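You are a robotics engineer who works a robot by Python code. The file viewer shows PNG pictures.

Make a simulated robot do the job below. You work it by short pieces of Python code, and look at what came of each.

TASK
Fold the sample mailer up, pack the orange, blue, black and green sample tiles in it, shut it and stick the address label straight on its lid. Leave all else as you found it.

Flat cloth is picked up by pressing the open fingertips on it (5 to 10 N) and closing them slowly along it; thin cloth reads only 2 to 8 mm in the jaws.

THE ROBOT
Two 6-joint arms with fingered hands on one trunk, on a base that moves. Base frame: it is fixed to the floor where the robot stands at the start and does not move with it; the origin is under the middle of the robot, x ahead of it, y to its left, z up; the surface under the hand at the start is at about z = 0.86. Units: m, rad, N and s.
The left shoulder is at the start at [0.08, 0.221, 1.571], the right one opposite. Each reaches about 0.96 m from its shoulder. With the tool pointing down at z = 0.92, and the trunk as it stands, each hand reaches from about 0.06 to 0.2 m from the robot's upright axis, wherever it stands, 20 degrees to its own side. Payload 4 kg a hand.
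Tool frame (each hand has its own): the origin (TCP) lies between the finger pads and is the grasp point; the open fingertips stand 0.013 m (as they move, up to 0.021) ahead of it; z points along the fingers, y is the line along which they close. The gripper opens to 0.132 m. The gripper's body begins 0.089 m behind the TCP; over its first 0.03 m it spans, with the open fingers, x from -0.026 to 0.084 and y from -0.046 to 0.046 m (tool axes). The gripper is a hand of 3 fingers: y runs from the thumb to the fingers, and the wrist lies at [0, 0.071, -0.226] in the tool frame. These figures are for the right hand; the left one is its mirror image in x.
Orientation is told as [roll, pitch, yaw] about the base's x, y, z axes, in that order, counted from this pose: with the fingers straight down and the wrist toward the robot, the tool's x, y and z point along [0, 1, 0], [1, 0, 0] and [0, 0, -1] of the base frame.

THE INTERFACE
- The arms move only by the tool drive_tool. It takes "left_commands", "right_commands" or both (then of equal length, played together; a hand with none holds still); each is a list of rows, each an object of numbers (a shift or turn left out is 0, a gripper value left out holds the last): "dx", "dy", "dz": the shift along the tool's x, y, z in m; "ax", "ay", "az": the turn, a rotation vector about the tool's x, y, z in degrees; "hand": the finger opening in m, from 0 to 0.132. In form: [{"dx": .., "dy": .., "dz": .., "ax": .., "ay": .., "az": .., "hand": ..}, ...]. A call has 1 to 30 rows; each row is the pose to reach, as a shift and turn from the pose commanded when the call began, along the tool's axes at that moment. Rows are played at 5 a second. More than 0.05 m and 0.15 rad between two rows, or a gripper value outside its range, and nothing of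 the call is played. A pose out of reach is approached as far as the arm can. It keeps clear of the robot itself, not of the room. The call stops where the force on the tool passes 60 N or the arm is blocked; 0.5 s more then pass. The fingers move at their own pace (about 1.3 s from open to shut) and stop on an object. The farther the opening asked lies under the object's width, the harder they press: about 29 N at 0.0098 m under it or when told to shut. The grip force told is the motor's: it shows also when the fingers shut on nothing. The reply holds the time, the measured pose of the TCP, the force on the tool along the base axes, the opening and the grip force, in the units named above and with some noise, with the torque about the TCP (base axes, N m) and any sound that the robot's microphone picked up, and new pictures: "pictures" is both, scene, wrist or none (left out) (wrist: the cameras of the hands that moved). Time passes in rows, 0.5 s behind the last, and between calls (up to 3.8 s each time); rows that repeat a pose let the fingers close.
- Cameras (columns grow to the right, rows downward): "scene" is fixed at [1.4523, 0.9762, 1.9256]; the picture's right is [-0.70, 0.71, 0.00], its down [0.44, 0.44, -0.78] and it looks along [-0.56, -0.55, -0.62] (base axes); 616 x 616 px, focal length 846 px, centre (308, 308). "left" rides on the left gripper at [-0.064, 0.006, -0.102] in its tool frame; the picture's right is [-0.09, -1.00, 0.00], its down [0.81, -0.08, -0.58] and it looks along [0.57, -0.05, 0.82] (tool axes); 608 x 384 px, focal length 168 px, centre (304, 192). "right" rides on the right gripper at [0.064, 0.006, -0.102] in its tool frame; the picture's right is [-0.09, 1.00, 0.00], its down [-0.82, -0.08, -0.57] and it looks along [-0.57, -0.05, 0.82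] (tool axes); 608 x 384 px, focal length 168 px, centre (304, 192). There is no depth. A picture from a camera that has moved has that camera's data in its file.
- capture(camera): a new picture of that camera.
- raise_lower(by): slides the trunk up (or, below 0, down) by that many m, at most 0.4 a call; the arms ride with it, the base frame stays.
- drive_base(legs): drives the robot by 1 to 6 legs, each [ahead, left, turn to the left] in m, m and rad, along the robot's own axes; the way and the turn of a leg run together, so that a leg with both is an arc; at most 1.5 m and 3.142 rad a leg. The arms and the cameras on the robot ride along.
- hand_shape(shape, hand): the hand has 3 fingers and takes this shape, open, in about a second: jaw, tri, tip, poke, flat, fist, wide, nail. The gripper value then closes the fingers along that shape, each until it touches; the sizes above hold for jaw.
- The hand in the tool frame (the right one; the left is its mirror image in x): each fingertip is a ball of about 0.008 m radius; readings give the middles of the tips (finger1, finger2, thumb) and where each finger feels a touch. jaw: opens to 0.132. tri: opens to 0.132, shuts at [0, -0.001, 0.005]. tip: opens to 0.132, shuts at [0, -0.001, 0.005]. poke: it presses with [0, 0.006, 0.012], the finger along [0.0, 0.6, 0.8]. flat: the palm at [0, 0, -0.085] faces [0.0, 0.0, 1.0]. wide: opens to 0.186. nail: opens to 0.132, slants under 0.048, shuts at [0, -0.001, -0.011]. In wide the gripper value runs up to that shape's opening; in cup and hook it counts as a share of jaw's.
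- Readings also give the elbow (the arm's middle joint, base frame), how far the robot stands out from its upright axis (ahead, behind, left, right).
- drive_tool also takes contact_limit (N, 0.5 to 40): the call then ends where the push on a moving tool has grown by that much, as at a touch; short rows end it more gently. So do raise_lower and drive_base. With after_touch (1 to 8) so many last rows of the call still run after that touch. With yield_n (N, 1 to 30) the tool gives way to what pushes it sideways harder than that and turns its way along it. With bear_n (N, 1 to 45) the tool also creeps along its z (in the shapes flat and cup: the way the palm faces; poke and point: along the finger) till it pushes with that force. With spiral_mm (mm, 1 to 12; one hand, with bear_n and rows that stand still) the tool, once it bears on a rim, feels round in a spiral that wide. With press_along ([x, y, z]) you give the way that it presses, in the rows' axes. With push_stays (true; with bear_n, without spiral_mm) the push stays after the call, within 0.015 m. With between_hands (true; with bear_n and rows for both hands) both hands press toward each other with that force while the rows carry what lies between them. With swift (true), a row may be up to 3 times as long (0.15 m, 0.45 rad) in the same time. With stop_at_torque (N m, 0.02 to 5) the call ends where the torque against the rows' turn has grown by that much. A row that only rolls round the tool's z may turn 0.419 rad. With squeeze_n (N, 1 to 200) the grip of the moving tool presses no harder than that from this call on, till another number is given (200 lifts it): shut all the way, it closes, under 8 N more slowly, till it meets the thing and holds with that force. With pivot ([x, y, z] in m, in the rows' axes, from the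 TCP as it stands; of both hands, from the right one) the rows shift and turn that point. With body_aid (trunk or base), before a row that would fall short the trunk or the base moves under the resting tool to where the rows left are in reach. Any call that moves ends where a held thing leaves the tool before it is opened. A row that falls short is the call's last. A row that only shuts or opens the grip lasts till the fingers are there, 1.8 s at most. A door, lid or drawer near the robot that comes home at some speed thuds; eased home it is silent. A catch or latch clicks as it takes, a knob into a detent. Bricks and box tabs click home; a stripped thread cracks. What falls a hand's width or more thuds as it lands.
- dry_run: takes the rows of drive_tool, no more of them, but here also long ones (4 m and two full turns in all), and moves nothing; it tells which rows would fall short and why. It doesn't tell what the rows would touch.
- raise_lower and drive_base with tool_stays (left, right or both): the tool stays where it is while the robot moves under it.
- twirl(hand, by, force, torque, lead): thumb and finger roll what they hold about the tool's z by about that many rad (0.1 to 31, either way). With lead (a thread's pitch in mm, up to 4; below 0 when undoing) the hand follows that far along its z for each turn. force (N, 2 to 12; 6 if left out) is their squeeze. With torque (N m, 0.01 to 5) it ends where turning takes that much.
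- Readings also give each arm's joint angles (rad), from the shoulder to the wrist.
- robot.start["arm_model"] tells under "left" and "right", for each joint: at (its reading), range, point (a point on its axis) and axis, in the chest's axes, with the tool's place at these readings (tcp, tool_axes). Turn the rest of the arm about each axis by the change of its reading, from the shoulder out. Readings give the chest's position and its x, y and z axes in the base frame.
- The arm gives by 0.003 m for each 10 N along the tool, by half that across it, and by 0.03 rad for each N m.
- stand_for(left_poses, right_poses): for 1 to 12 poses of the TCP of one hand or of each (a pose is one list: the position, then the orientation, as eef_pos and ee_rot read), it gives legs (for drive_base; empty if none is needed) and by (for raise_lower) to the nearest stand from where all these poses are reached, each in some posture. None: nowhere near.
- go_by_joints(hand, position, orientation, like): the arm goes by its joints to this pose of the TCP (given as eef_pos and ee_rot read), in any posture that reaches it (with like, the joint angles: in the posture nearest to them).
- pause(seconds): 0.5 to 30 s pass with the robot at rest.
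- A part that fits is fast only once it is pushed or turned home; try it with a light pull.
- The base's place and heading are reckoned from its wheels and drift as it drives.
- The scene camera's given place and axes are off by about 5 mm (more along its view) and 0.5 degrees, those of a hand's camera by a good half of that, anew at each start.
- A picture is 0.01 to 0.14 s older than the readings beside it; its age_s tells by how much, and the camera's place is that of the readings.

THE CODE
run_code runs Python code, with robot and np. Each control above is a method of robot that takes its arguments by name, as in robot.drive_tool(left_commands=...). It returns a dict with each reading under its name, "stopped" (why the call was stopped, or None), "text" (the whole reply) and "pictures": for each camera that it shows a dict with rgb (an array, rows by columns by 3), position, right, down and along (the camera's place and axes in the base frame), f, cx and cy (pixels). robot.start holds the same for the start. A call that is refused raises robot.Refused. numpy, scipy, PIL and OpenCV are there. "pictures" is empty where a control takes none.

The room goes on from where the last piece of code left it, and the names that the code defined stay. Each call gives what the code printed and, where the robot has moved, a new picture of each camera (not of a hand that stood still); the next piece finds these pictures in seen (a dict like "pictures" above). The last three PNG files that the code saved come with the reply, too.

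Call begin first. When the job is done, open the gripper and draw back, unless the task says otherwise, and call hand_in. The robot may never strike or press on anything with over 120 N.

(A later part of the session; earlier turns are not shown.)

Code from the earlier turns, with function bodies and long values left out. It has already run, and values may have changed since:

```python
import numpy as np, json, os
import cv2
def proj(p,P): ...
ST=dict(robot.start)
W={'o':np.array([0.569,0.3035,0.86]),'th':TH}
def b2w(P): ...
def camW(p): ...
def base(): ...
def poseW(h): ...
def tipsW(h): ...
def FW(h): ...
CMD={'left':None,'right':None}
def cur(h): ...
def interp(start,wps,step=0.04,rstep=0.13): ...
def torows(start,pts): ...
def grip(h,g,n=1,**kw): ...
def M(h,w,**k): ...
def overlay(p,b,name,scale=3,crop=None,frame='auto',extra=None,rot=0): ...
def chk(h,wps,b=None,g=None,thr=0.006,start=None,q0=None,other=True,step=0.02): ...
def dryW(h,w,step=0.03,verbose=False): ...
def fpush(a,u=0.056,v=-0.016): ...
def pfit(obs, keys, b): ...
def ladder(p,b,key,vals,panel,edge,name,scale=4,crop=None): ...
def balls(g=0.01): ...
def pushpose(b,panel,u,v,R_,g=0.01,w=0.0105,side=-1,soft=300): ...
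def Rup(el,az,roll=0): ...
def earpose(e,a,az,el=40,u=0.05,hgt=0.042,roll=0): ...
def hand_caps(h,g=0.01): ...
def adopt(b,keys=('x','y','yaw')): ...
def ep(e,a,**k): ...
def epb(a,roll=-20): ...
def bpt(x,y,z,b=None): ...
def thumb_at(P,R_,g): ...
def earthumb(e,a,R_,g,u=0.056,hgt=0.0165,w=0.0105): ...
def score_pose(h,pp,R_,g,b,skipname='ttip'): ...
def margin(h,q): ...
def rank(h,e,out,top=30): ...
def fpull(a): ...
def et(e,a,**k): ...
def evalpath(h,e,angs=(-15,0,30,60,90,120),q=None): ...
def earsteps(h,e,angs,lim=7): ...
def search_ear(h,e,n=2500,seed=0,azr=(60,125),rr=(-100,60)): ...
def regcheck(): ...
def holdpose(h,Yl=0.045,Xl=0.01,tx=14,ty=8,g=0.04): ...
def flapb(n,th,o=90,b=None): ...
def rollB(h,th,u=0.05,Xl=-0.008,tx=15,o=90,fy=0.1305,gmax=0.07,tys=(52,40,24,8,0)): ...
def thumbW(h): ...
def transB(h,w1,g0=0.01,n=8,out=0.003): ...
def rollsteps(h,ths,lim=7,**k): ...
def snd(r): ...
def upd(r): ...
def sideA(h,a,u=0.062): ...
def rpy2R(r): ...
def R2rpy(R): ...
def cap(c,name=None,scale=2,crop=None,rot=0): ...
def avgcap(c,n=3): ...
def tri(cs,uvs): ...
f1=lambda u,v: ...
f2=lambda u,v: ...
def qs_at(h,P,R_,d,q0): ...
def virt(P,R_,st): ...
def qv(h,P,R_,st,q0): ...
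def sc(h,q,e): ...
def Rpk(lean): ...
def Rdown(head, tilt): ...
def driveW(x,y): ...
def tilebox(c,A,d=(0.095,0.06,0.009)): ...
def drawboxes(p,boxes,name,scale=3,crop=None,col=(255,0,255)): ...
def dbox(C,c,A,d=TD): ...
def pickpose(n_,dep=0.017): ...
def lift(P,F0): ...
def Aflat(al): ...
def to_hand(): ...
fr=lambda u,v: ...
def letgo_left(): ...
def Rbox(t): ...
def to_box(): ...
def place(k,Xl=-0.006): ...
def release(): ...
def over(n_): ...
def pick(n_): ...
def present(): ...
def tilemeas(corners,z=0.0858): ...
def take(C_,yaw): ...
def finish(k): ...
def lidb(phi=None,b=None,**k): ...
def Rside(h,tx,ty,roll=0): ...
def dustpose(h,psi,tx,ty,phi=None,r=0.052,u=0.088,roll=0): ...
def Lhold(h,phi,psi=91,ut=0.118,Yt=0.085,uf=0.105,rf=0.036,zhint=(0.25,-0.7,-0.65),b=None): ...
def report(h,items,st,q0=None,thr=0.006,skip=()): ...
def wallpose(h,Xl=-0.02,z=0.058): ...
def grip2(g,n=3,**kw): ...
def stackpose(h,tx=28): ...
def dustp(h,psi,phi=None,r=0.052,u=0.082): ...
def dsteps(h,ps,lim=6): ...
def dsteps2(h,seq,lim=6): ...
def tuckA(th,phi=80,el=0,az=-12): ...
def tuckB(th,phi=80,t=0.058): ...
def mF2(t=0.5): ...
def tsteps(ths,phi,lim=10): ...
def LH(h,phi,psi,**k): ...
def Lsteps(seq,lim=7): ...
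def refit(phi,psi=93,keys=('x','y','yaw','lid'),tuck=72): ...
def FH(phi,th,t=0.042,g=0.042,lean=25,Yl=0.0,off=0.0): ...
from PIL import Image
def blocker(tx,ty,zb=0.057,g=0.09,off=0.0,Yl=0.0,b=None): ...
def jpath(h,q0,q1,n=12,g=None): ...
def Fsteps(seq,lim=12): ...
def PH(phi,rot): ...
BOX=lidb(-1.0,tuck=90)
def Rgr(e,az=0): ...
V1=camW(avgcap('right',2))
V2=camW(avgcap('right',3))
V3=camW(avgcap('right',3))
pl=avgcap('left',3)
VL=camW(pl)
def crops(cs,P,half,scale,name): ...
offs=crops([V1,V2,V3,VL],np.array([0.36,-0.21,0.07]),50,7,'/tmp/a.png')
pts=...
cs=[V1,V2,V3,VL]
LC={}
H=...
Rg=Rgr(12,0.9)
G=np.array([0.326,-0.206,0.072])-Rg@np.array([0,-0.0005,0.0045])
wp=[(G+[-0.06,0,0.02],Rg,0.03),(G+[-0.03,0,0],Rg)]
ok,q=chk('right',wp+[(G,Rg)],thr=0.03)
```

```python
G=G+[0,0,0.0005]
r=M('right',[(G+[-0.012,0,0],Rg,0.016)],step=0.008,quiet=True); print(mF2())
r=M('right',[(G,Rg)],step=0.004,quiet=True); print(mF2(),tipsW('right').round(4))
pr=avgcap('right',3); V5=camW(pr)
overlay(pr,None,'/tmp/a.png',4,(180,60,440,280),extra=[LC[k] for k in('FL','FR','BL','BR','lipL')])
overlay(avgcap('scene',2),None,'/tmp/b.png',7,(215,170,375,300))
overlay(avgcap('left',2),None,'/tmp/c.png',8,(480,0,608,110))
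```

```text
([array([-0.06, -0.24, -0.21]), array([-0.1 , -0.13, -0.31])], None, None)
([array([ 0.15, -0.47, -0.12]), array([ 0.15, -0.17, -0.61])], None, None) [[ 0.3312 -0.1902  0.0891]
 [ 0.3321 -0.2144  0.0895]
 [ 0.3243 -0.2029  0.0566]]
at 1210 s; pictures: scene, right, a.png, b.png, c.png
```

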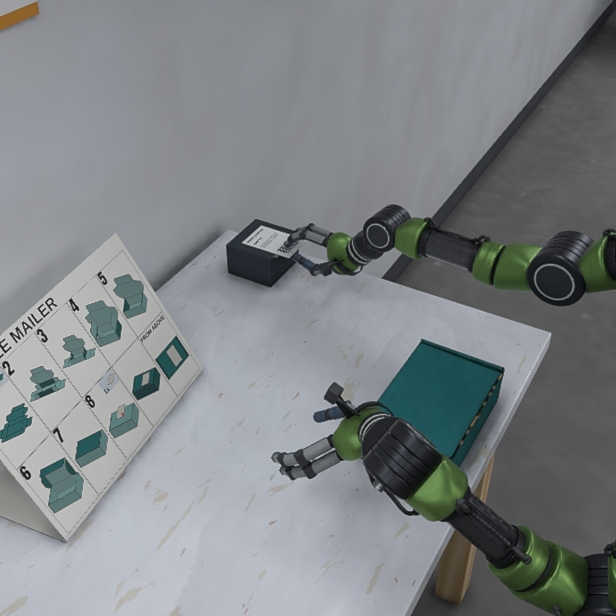

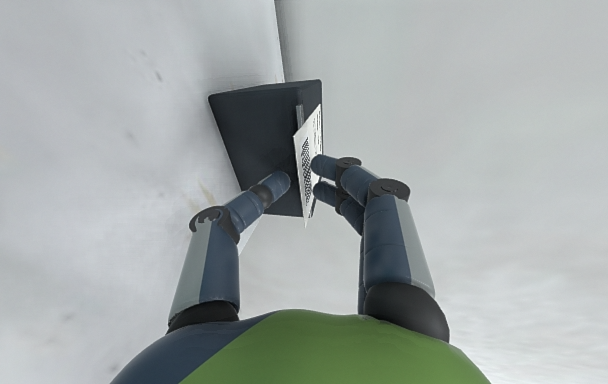

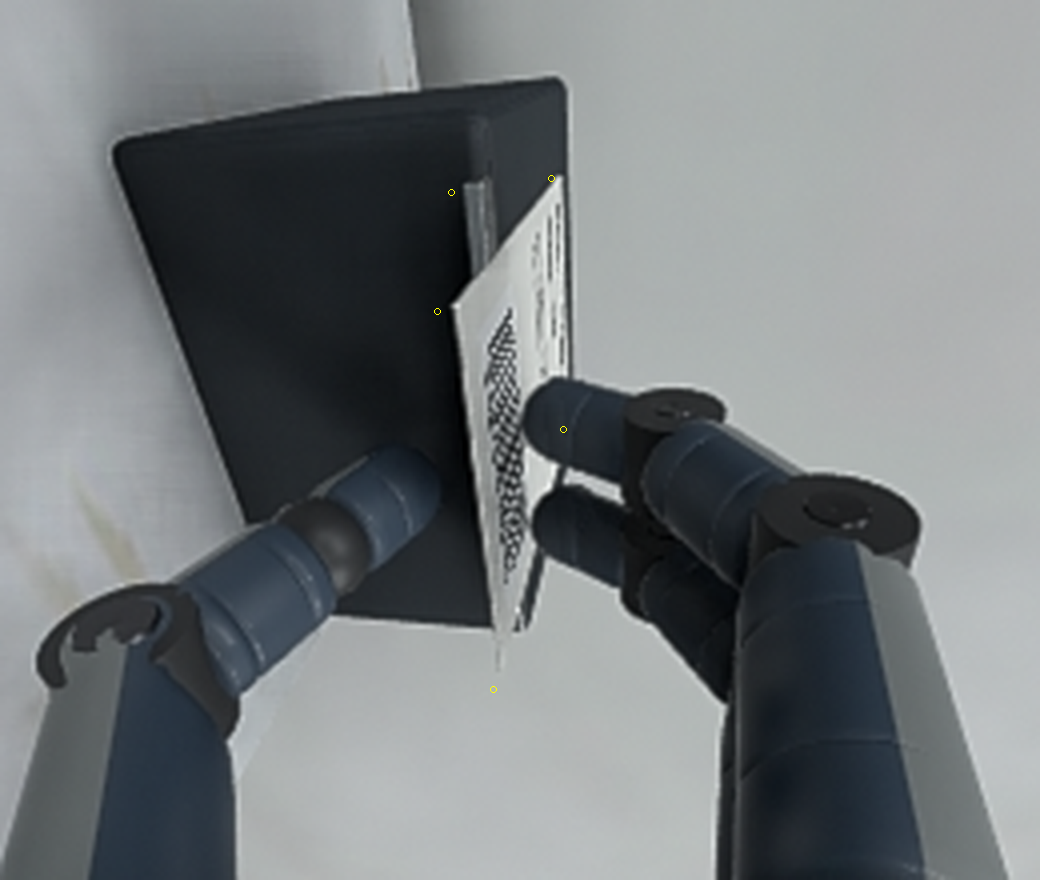

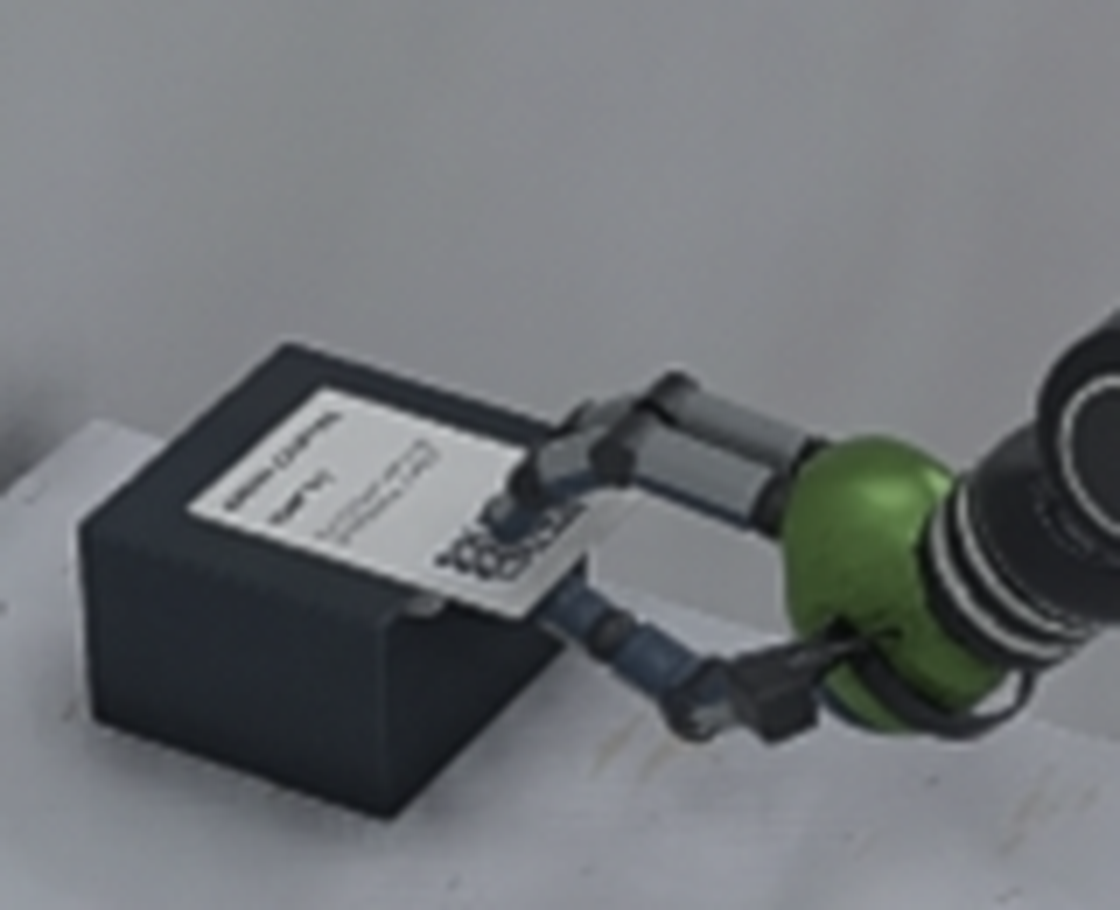

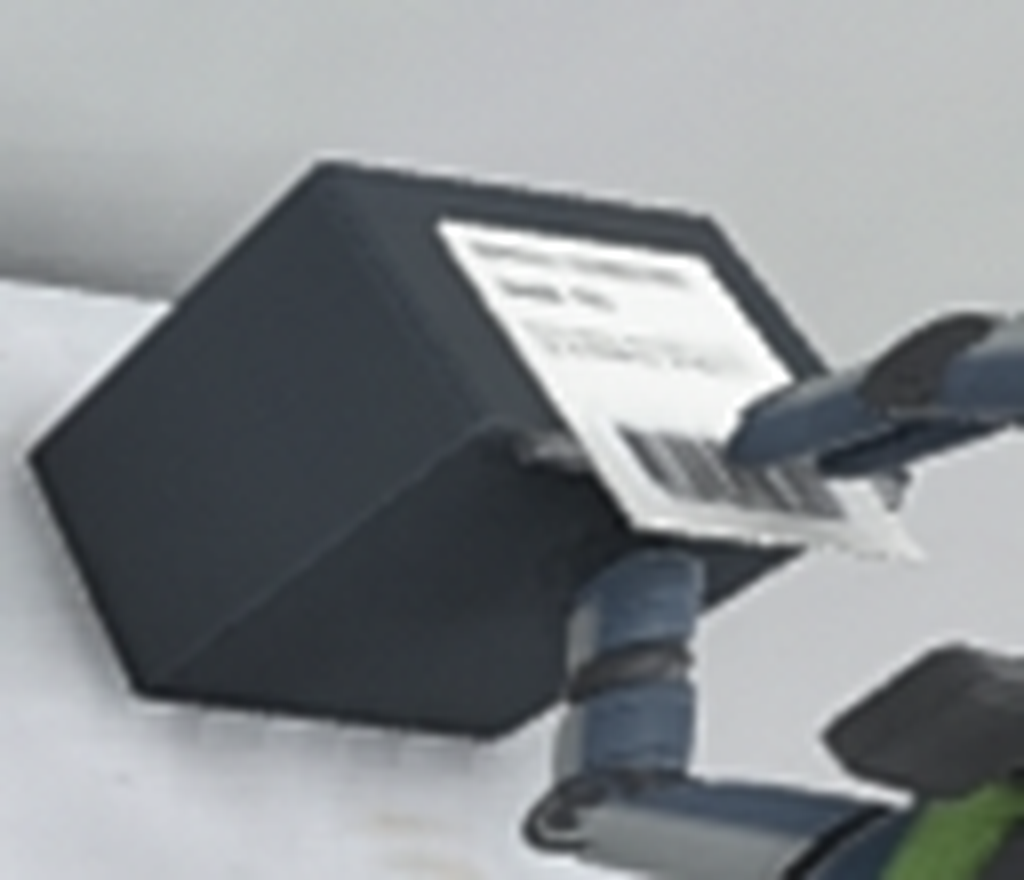

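```python
r=grip('right',0.0,3,squeeze_n=8); print(r['stopped'],ST['right_finger_gap'],ST['right_grip_force'],mF2(),tipsW('right').round(4))
pr=avgcap('right',3); V6=camW(pr)
overlay(pr,None,'/tmp/a.png',4,(180,60,440,280),extra=[LC[k] for k in('FL','FR','BL','BR','lipL')])
overlay(avgcap('scene',2),None,'/tmp/b.png',7,(215,170,375,300))
overlay(avgcap('left',2),None,'/tmp/c.png',8,(480,0,608,110))
```

```text
None 0.0005 8.0 ([array([-0.51, -0.45, -0.16]), array([ 1.77, -0.35,  2.65])], None, [[0.0119, 0.0029, 0.0067], [-0.0123, 0.0031, 0.0061], [-0.0005, 0.0017, 0.0004]]) [[ 0.3293 -0.1914  0.0817]
 [ 0.3294 -0.2154  0.0822]
 [ 0.3246 -0.2033  0.0693]]
at 1212 s; pictures: scene, right, a.png, b.png, c.png
```

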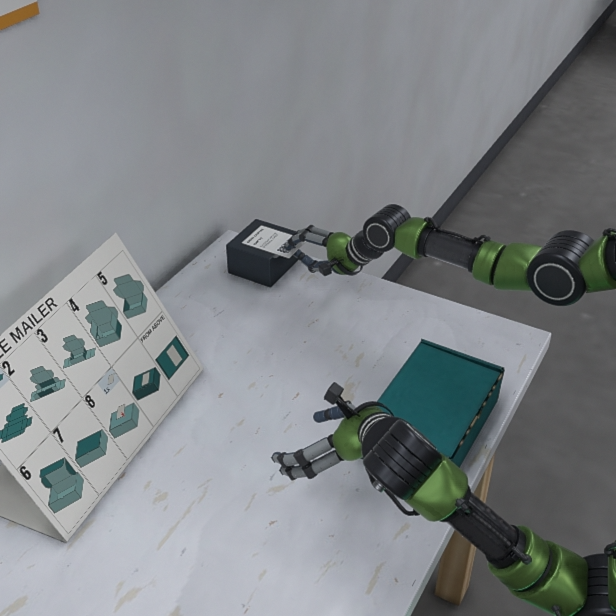

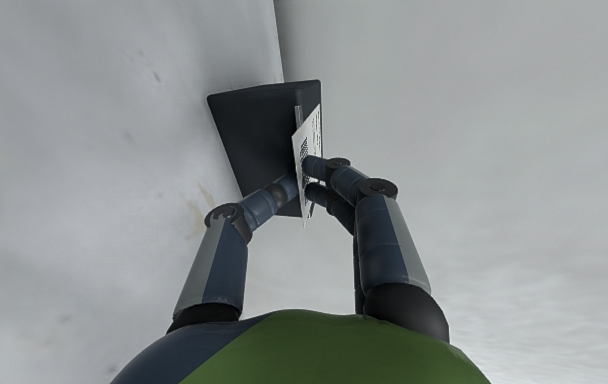

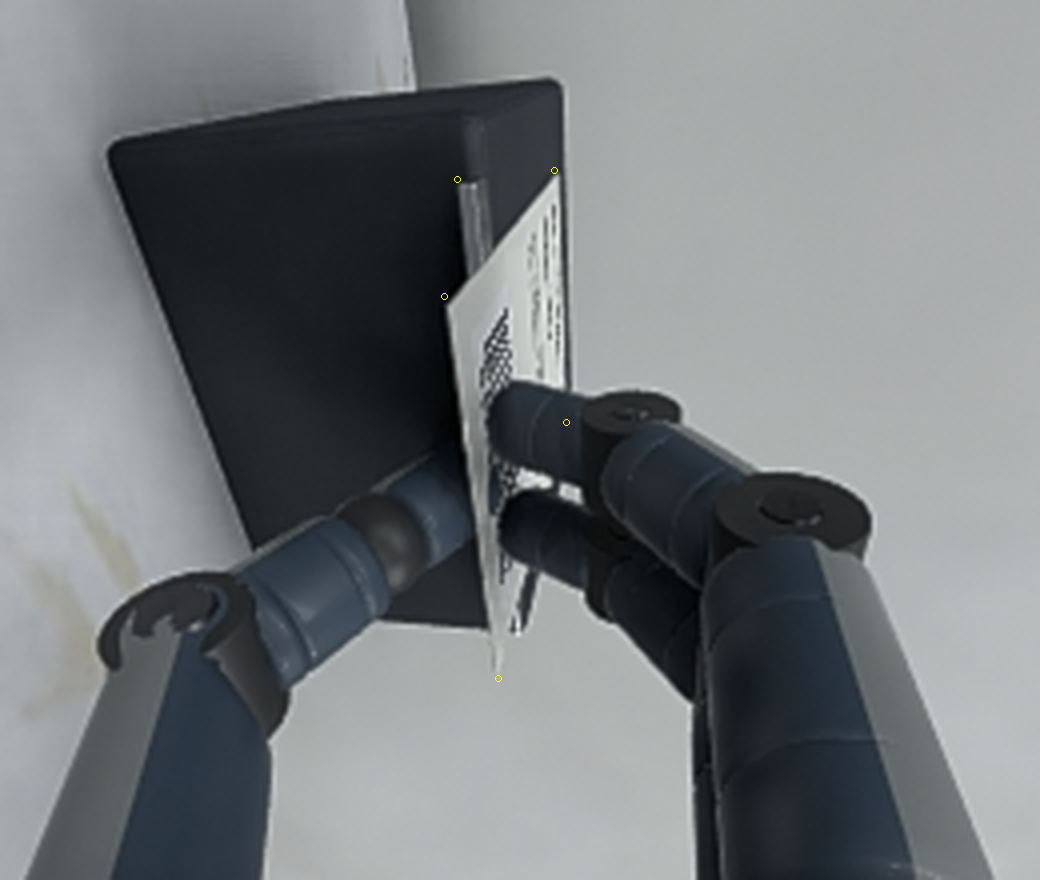

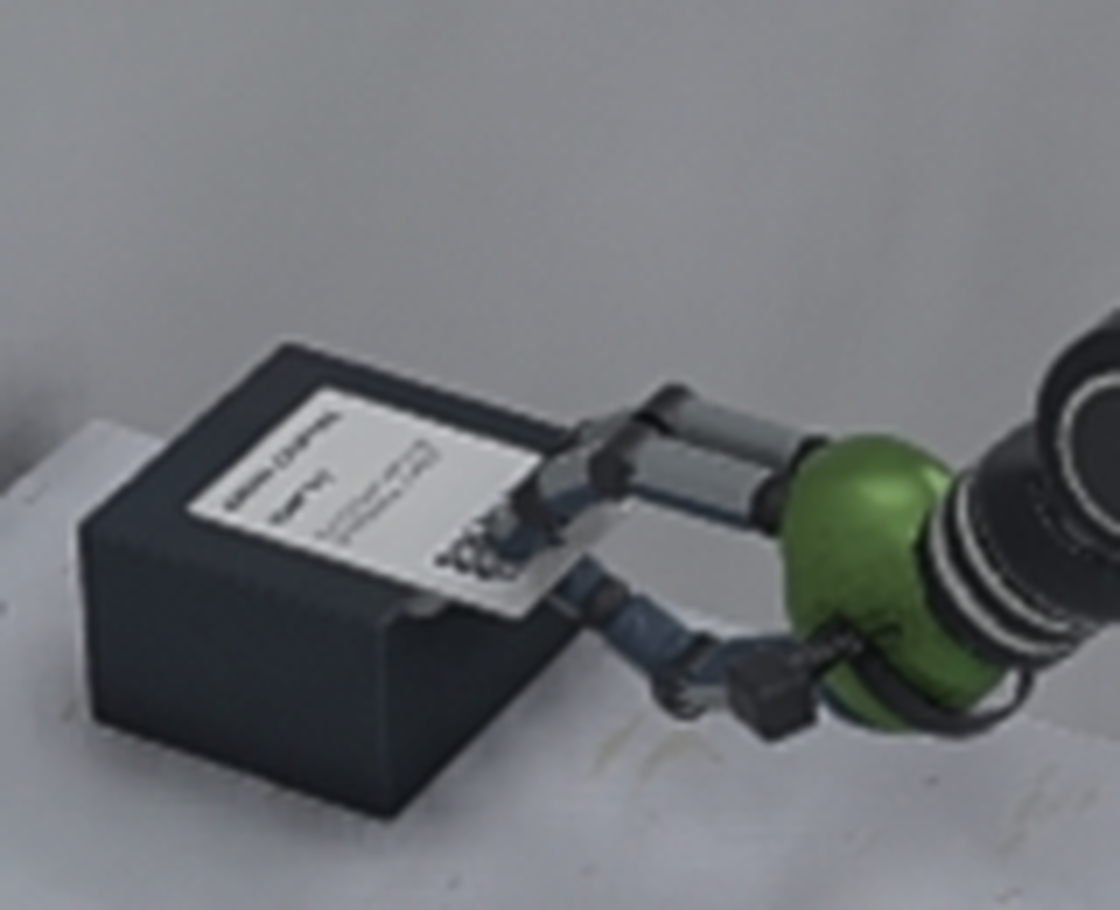

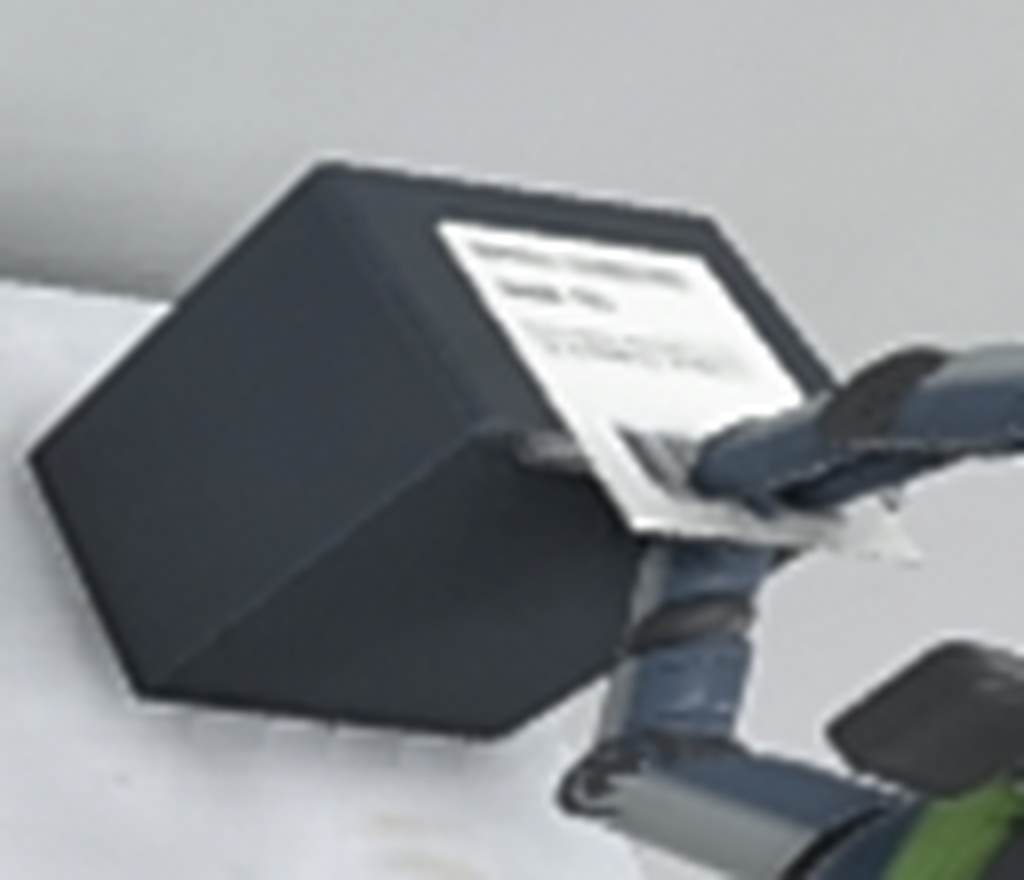

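```python
for d in ((-0.002,0.002),(-0.005,0.004),(-0.009,0.006),(-0.015,0.009)):
    r=M('right',[(G+[d[0],0,d[1]],Rg)],step=0.002,quiet=True); F=mF2(); print(d,F[0][1],F[2],ST['right_finger_gap'],ST['right_torque'])
    if np.linalg.norm(F[0][1])>7 or r['stopped']: break
pr=avgcap('right',3)
overlay(pr,None,'/tmp/a.png',4,(180,60,440,280),extra=[LC[k] for k in('FL','FR','BL','BR','lipL')])
overlay(avgcap('scene',2),None,'/tmp/b.png',7,(215,170,375,300))
overlay(avgcap('left',2),None,'/tmp/c.png',8,(480,0,608,110))
```

```text
(-0.002, 0.002) [3.64 0.35 1.13] [[0.0119, 0.0026, 0.0076], [-0.0126, 0.0036, 0.0059], [-0.0007, 0.0012, 0.002]] 0.0 [-0.03, -0.04, -0.02]
(-0.005, 0.004) [-0.45  0.14  0.35] [[0.0108, 0.0029, 0.0066], [-0.0117, 0.0013, 0.0054], [-0.0003, 0.0011, 0.0021]] 0.0 [0.0, -0.01, 0.03]
(-0.009, 0.006) [-0.02 -0.1   0.25] [[0.0122, 0.0017, 0.0059], [-0.0112, 0.0024, 0.0064], [-0.0008, 0.001, 0.0023]] 0.0 [0.0, 0.02, -0.01]
(-0.015, 0.009) [ 0.17 -0.1   0.53] [[0.0108, 0.002, 0.0056], [-0.0111, 0.0023, 0.0047], [-0.0004, 0.0019, 0.0015]] 0.0 [0.0, 0.0, -0.01]
at 1219 s; pictures: scene, right, a.png, b.png, c.png
```

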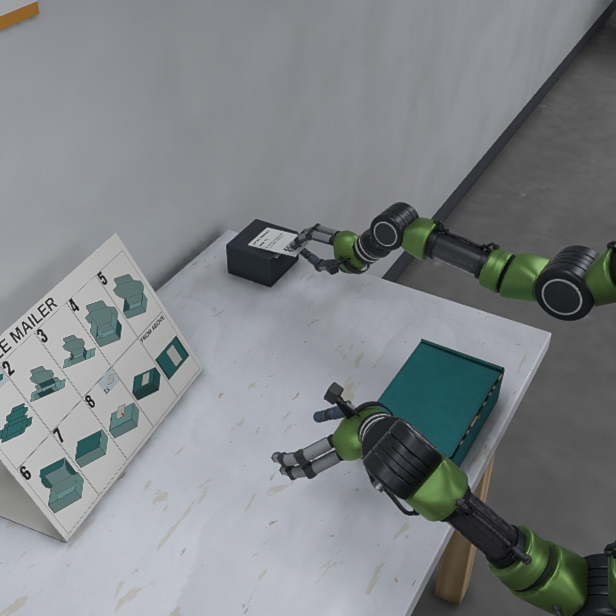

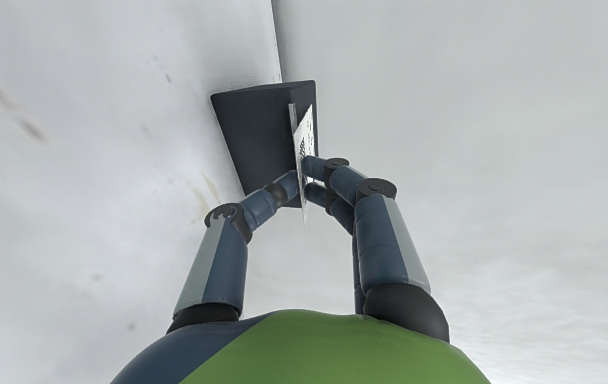

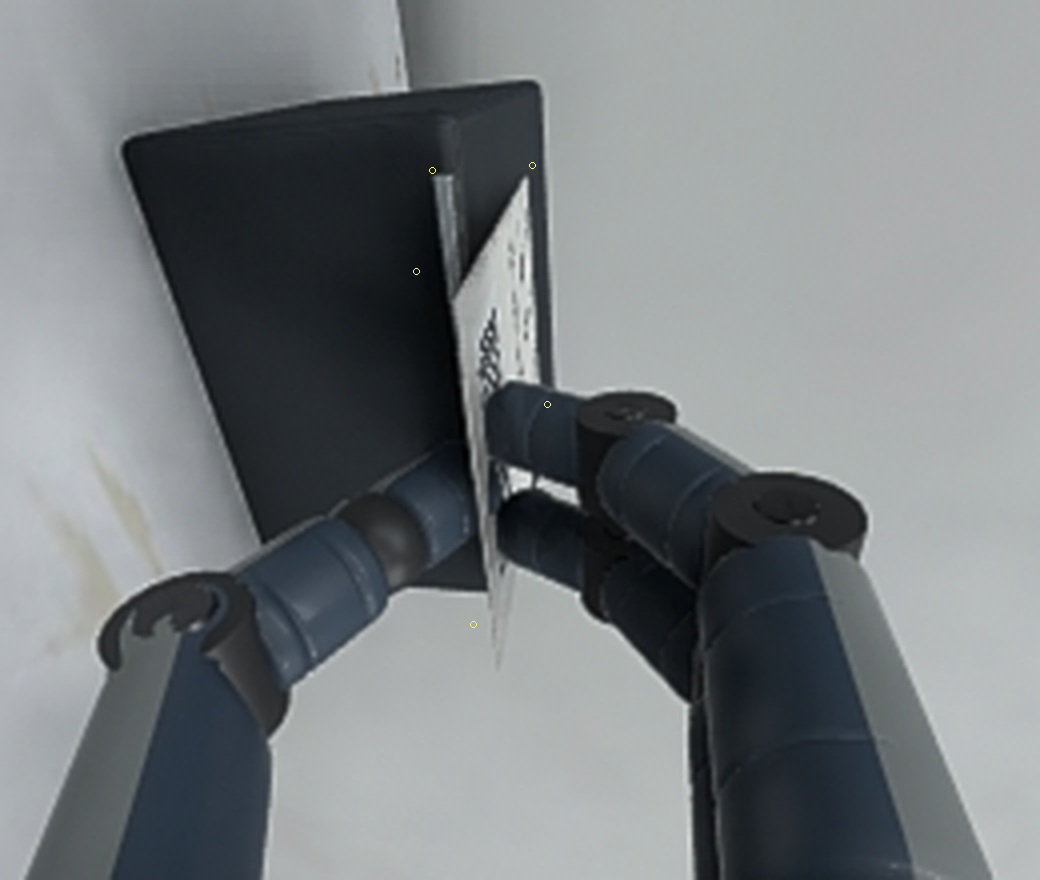

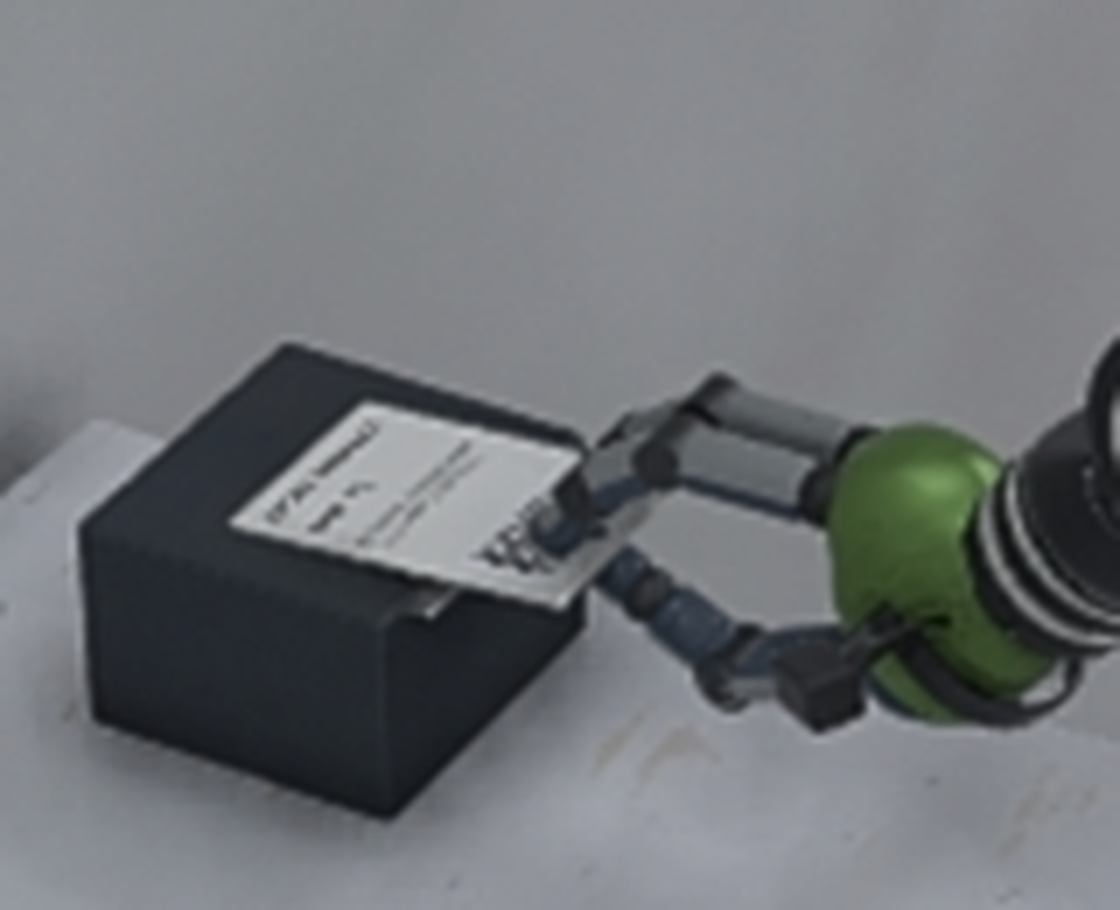

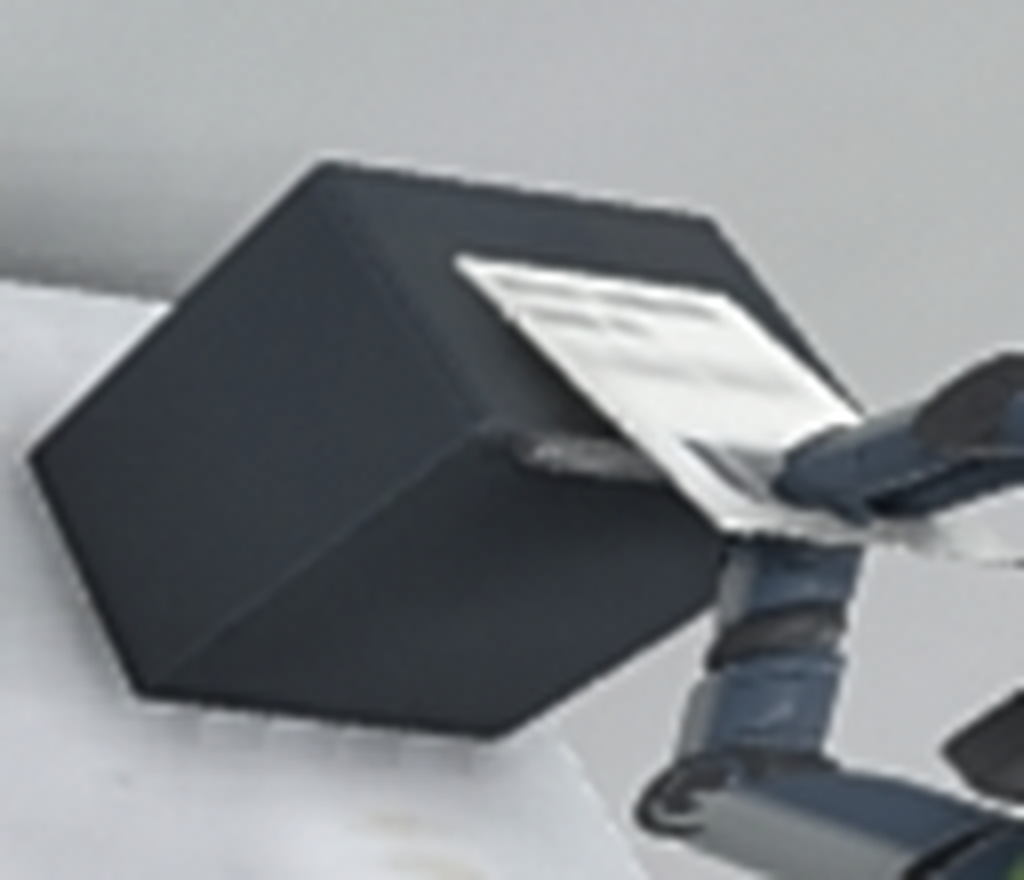

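```python
r=M('right',[(G+[-0.025,0,0.04],Rg)],step=0.004,quiet=True); print(mF2())
r=M('right',[(G+[-0.04,0,0.08],Rg)],step=0.008,quiet=True); print(mF2(),ST['right_finger_gap'],ST['right_fingertips'])
pr=avgcap('right',3)
overlay(pr,None,'/tmp/a.png',4,(180,60,440,280))
overlay(avgcap('scene',2),None,'/tmp/b.png',7,(215,150,375,300))
overlay(avgcap('left',2),None,'/tmp/c.png',8,(480,0,608,110))
```

```text
([array([ 0.12, -0.03,  0.1 ]), array([-0.08,  0.03, -0.07])], None, [[0.0129, 0.0025, 0.0043], [-0.0121, 0.0024, 0.0041], [-0.0001, 0.0023, 0.0024]])
([array([ 0.07, -0.56,  0.22]), array([-0.02,  0.04,  0.25])], None, [[0.0118, 0.0022, 0.0042], [-0.0123, 0.0029, 0.0037], [-0.0001, 0.0018, 0.0031]]) 0.0001 [[0.0108, 0.0081, 0.0056], [-0.0121, 0.0079, 0.0048], [0.0007, -0.0053, 0.0032]]
at 1224 s; pictures: scene, right, a.png, b.png, c.png
```

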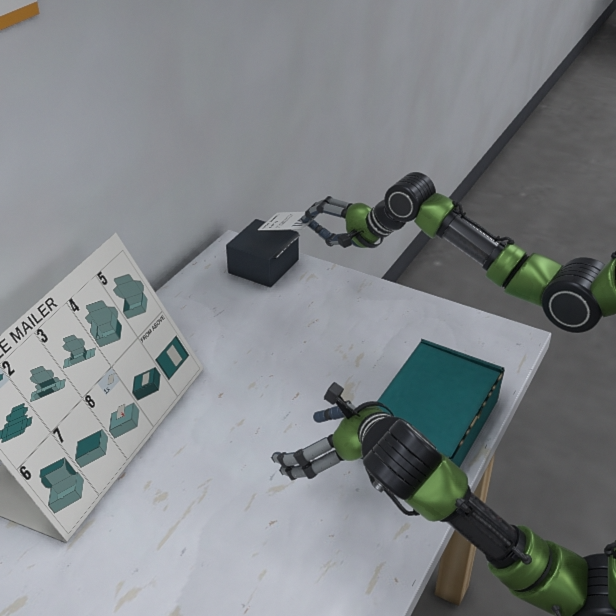

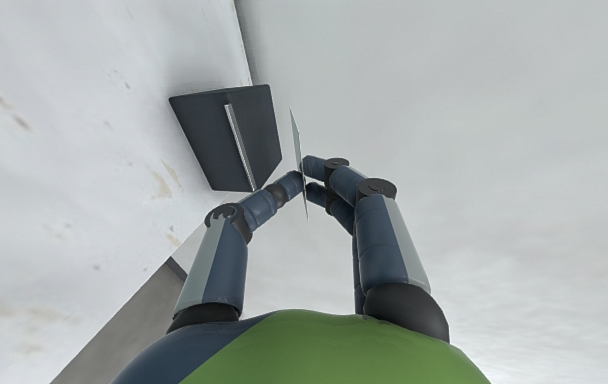

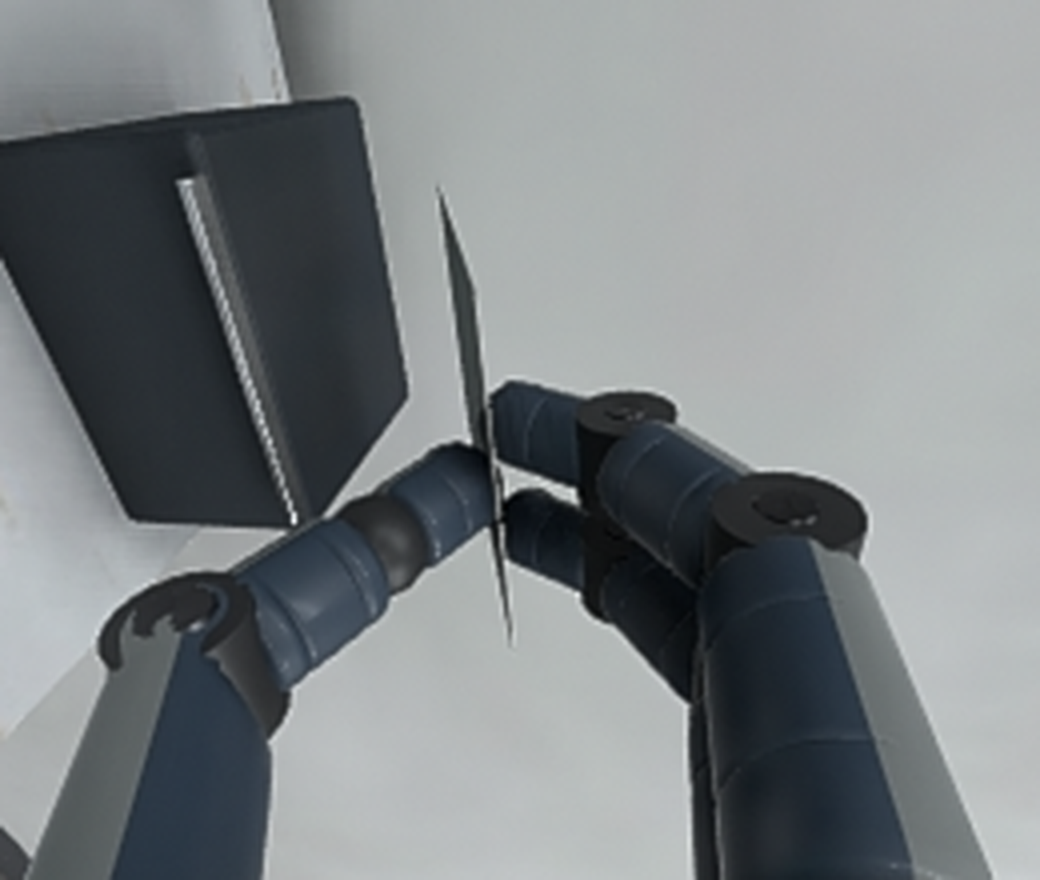

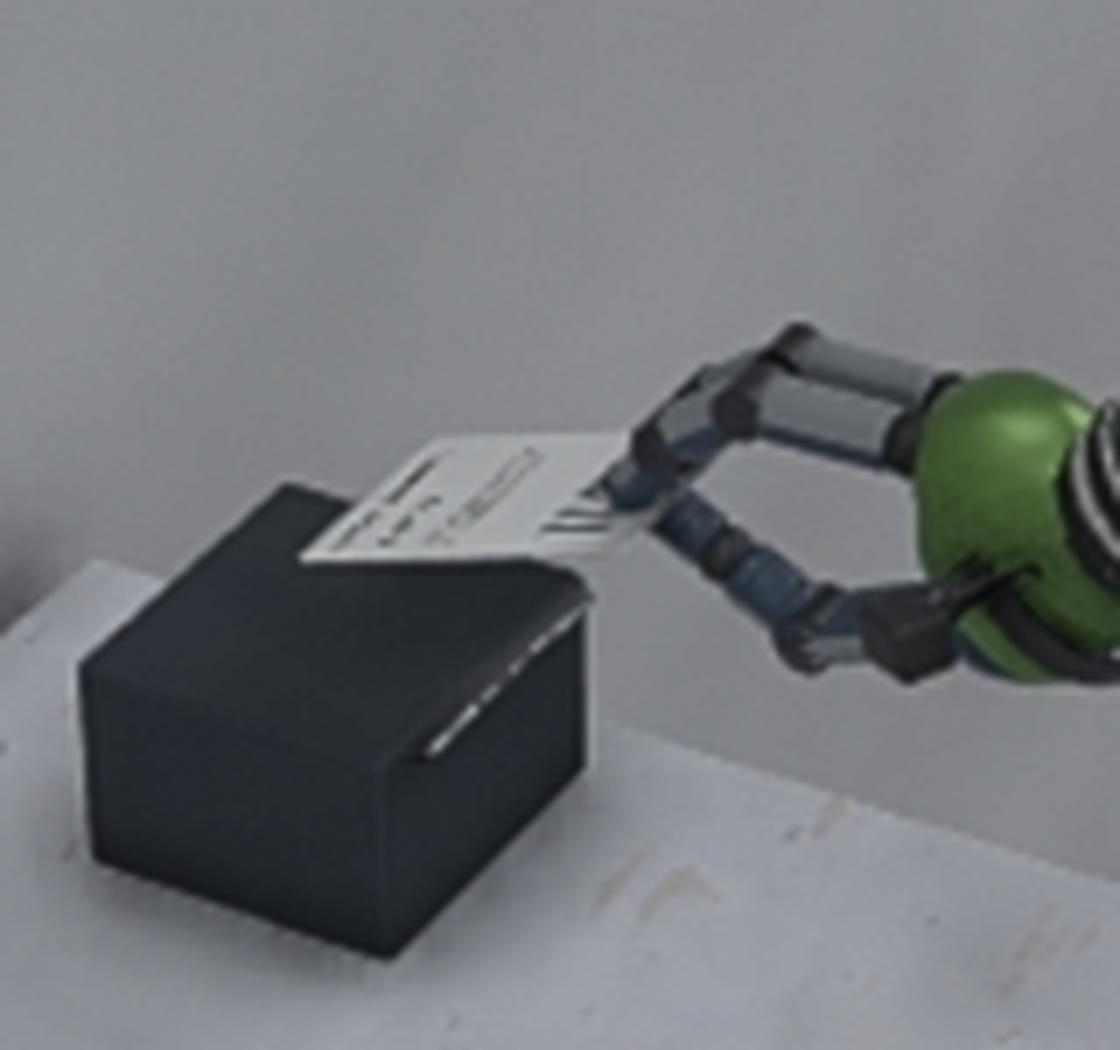

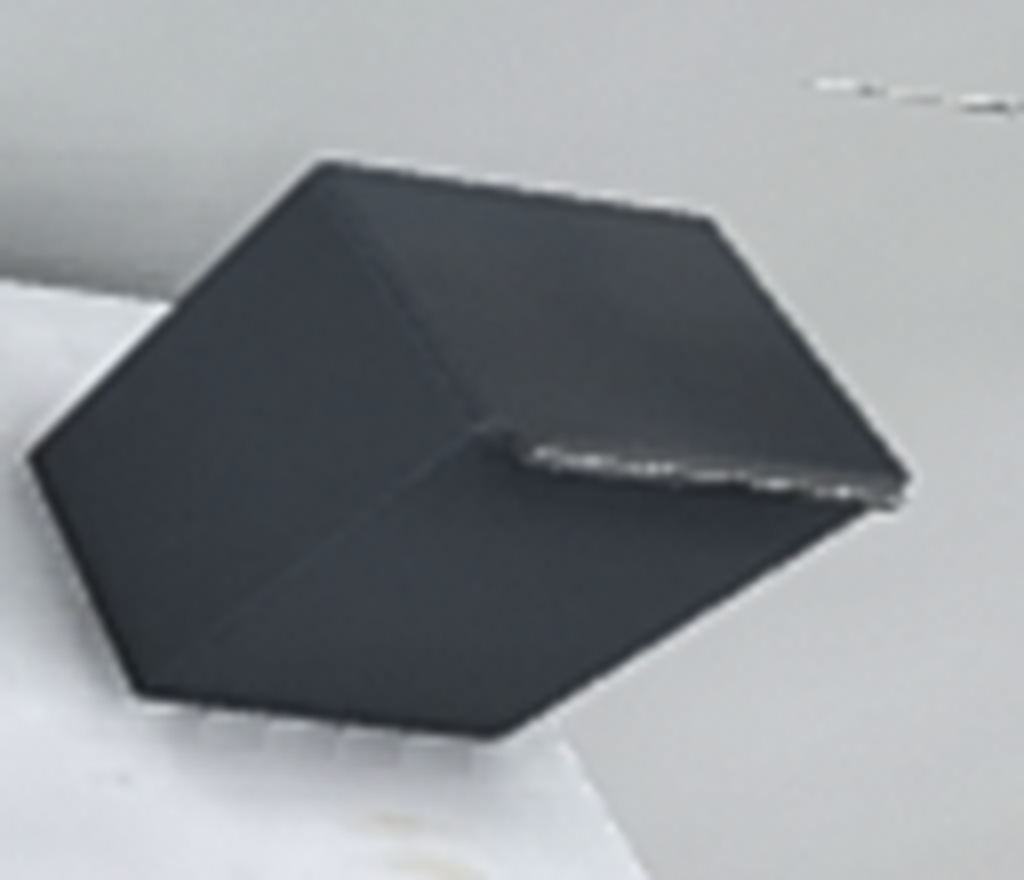

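```python
b_,t_=base(); B0=b2w(np.array([b_[0],b_[1],0.86])); TH0=np.degrees(t_-W['th'])
PP=bpt(-0.046,-0.02,0.112); PL=bpt(0.047,-0.02,0.095)
for dx,dy in ((0,0),(-0.08,0),(-0.05,0.08)):
  for dz in (0,0.08,0.16,0.22):
    st=(B0[0]+dx,B0[1]+dy,TH0,dz)
    q,er=qv('right',PP,Rgr(22,0.4),st,np.array([-0.8,-0.2,0,2.3,-0.3,-1.7,0.6]))
    o=[]
    for tx in (0,15,30):
        ql,el=qv('left',PL,Rside('left',tx,0),st,np.array([-0.3,0.5,0,1.2,0.7,-1.6,1.6])); o.append((tx,round(el,3),round(ql[3],2),round(ql[5],2)))
    print(dx,dy,dz,q.round(2),round(er,3),[tuple(float(y) for y in x) for x in o])
```

```text
0 0 0 [-0.76 -0.1   0.    2.38 -0.35 -1.89  0.6 ] 0.0 [(0.0, 0.0, 1.71, -1.87), (15.0, 0.0, 1.9, -1.74), (30.0, 0.0, 2.05, -1.55)]
0 0 0.08 [-0.76 -0.21  0.    2.22 -0.34 -1.64  0.69] 0.0 [(0.0, 0.0, 1.6, -1.72), (15.0, 0.0, 1.8, -1.56), (30.0, 0.0, 1.93, -1.34)]
0 0 0.16 [-0.76 -0.26  0.    2.02 -0.34 -1.41  0.77] 0.0 [(0.0, 0.0, 1.45, -1.55), (15.0, 0.0, 1.64, -1.38), (30.0, 0.0, 1.75, -1.14)]
0 0 0.22 [-0.76 -0.26  0.    1.84 -0.35 -1.24  0.83] 0.0 [(0.0, 0.0, 1.29, -1.42), (15.0, 0.0, 1.49, -1.23), (30.0, 0.0, 1.59, -0.98)]
-0.08 0 0 [-0.6   0.05  0.    2.21 -0.28 -1.84  0.48] 0.0 [(0.0, 0.0, 1.37, -1.78), (15.0, 0.0, 1.62, -1.67), (30.0, 0.0, 1.79, -1.49)]
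-0.08 0 0.08 [-0.6  -0.05  0.    2.06 -0.27 -1.6   0.54] 0.0 [(0.0, 0.0, 1.26, -1.63), (15.0, 0.0, 1.51, -1.5), (30.0, 0.0, 1.67, -1.3)]
-0.08 0 0.16 [-0.6  -0.09  0.    1.87 -0.28 -1.37  0.61] 0.0 [(0.0, 0.0, 1.07, -1.47), (15.0, 0.0, 1.34, -1.33), (30.0, 0.0, 1.5, -1.12)]
-0.08 0 0.22 [-0.6  -0.09  0.    1.69 -0.29 -1.2   0.66] 0.0 [(0.0, 0.0, 0.85, -1.32), (15.0, 0.0, 1.16, -1.18), (30.0, 0.0, 1.32, -0.97)]
-0.05 0.08 0 [-0.43 -0.12  0.    2.39 -0.21 -1.82  0.34] 0.0 [(0.0, 0.0, 1.37, -1.7), (15.0, 0.0, 1.6, -1.59), (30.0, 0.0, 1.76, -1.42)]
-0.05 0.08 0.08 [-0.43 -0.23  0.    2.23 -0.2  -1.56  0.39] 0.0 [(0.0, 0.0, 1.26, -1.55), (15.0, 0.0, 1.49, -1.42), (30.0, 0.0, 1.64, -1.23)]
-0.05 0.08 0.16 [-0.43 -0.27  0.    2.03 -0.21 -1.32  0.44] 0.0 [(0.0, 0.0, 1.07, -1.38), (15.0, 0.0, 1.32, -1.24), (30.0, 0.0, 1.47, -1.03)]
-0.05 0.08 0.22 [-0.43 -0.27  0.    1.85 -0.22 -1.15  0.48] 0.0 [(0.0, 0.0, 0.85, -1.22), (15.0, 0.0, 1.14, -1.09), (30.0, 0.0, 1.29, -0.87)]
at 1224 s; pictures: none, as the robot has not moved
```

```python
r=upd(robot.raise_lower(by=0.08)); CMD['left']=CMD['right']=None
print(r['stopped'],poseW('right')[0].round(3),ST['right_touch'] if 'right_touch' in r else None)
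Rp=Rgr(20,0.4)
wr=[(np.array([0.05,-0.14,0.21]),Rgr(14,0.4)),(np.array([-0.10,-0.03,0.18]),Rp),(PP+[0,0,0.03],Rp)]
ok,q=chk('right',wr,thr=0.02)
print(robot.dry_run(right_commands=torows(cur('right'),interp(cur('right'),wr+[(PP,Rp),(PP+[-0.05,0,0],Rp)],0.03)))['text'][:600])
```

```text
None [ 0.282 -0.204  0.233] [[0.0124, 0.0025, 0.0041], [-0.0107, 0.0022, 0.0039], [-0.0004, 0.0009, 0.0041]]
right ikerr 0.0 jump 0.09 qend [-0.77 -0.19  0.    2.28 -0.36 -1.69  0.67] hits {} other ('cam', 'fore2', 0.173)
every row is in reach
right fingertips at the last pose, as now bent (base frame): [[0.559, 0.506, 0.977], [0.535, 0.499, 0.977], [0.545, 0.509, 0.965]]
at 1226 s; pictures: scene, right, left
```

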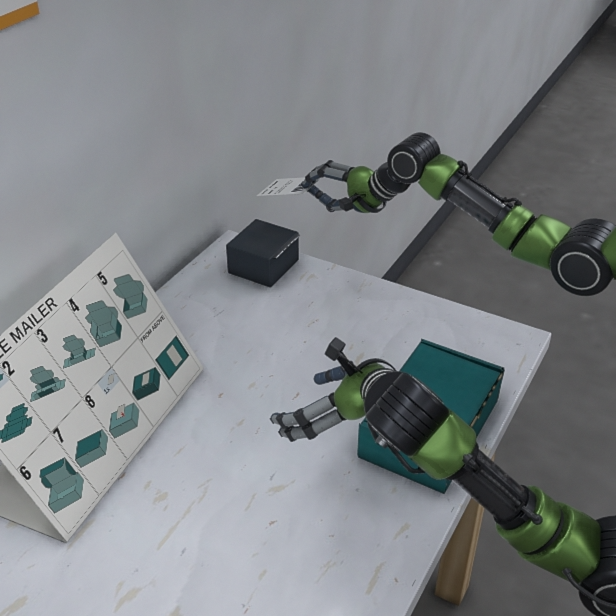

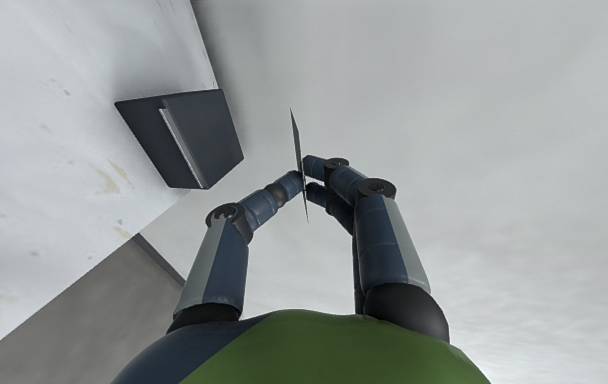

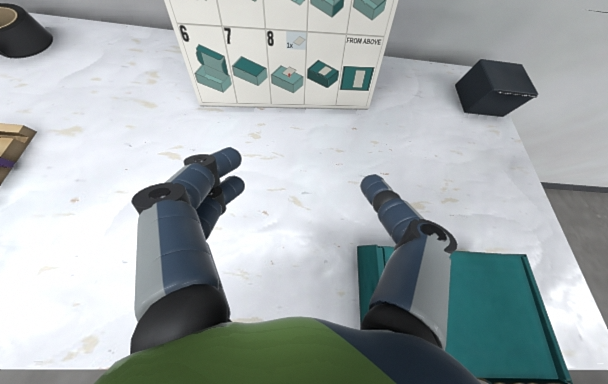

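```python
r=M('right',wr,step=0.015,rstep=0.05,quiet=True); print(mF2())
ps=avgcap('scene',3); overlay(ps,None,'/tmp/b.png',5,(345,300,545,500))
wl=[(np.array([-0.03,0.16,0.2]),Rside('left',25,0),0.13),(np.array([-0.045,0.035,0.165]),Rside('left',15,0))]
ok,q=chk('left',wl,thr=0.02)
if ok:
    r=M('left',wl,step=0.025,quiet=True); print(mF2())
    pl=avgcap('left',3); overlay(pl,BOX,'/tmp/a.png',3)
```

```text
([array([ 0.23, -0.31,  0.2 ]), array([0.07, 0.  , 0.12])], None, [[0.0113, 0.0017, 0.0045], [-0.0114, 0.0022, 0.0035], [-0.0002, 0.0012, 0.004]])
left ikerr 0.0 jump 0.08 qend [-0.38  0.42  0.    1.83  0.56 -1.71  2.08] hits {} other ('fore2', 'cam', 0.012)
([array([ 0.02,  0.21, -0.07]), array([0.28, 0.06, 0.05])], None, [[0.0104, 0.0024, 0.004], [-0.012, 0.0014, 0.0039], [-0.0003, 0.002, 0.0043]])
at 1239 s; pictures: scene, right, left, b.png, a.png
```

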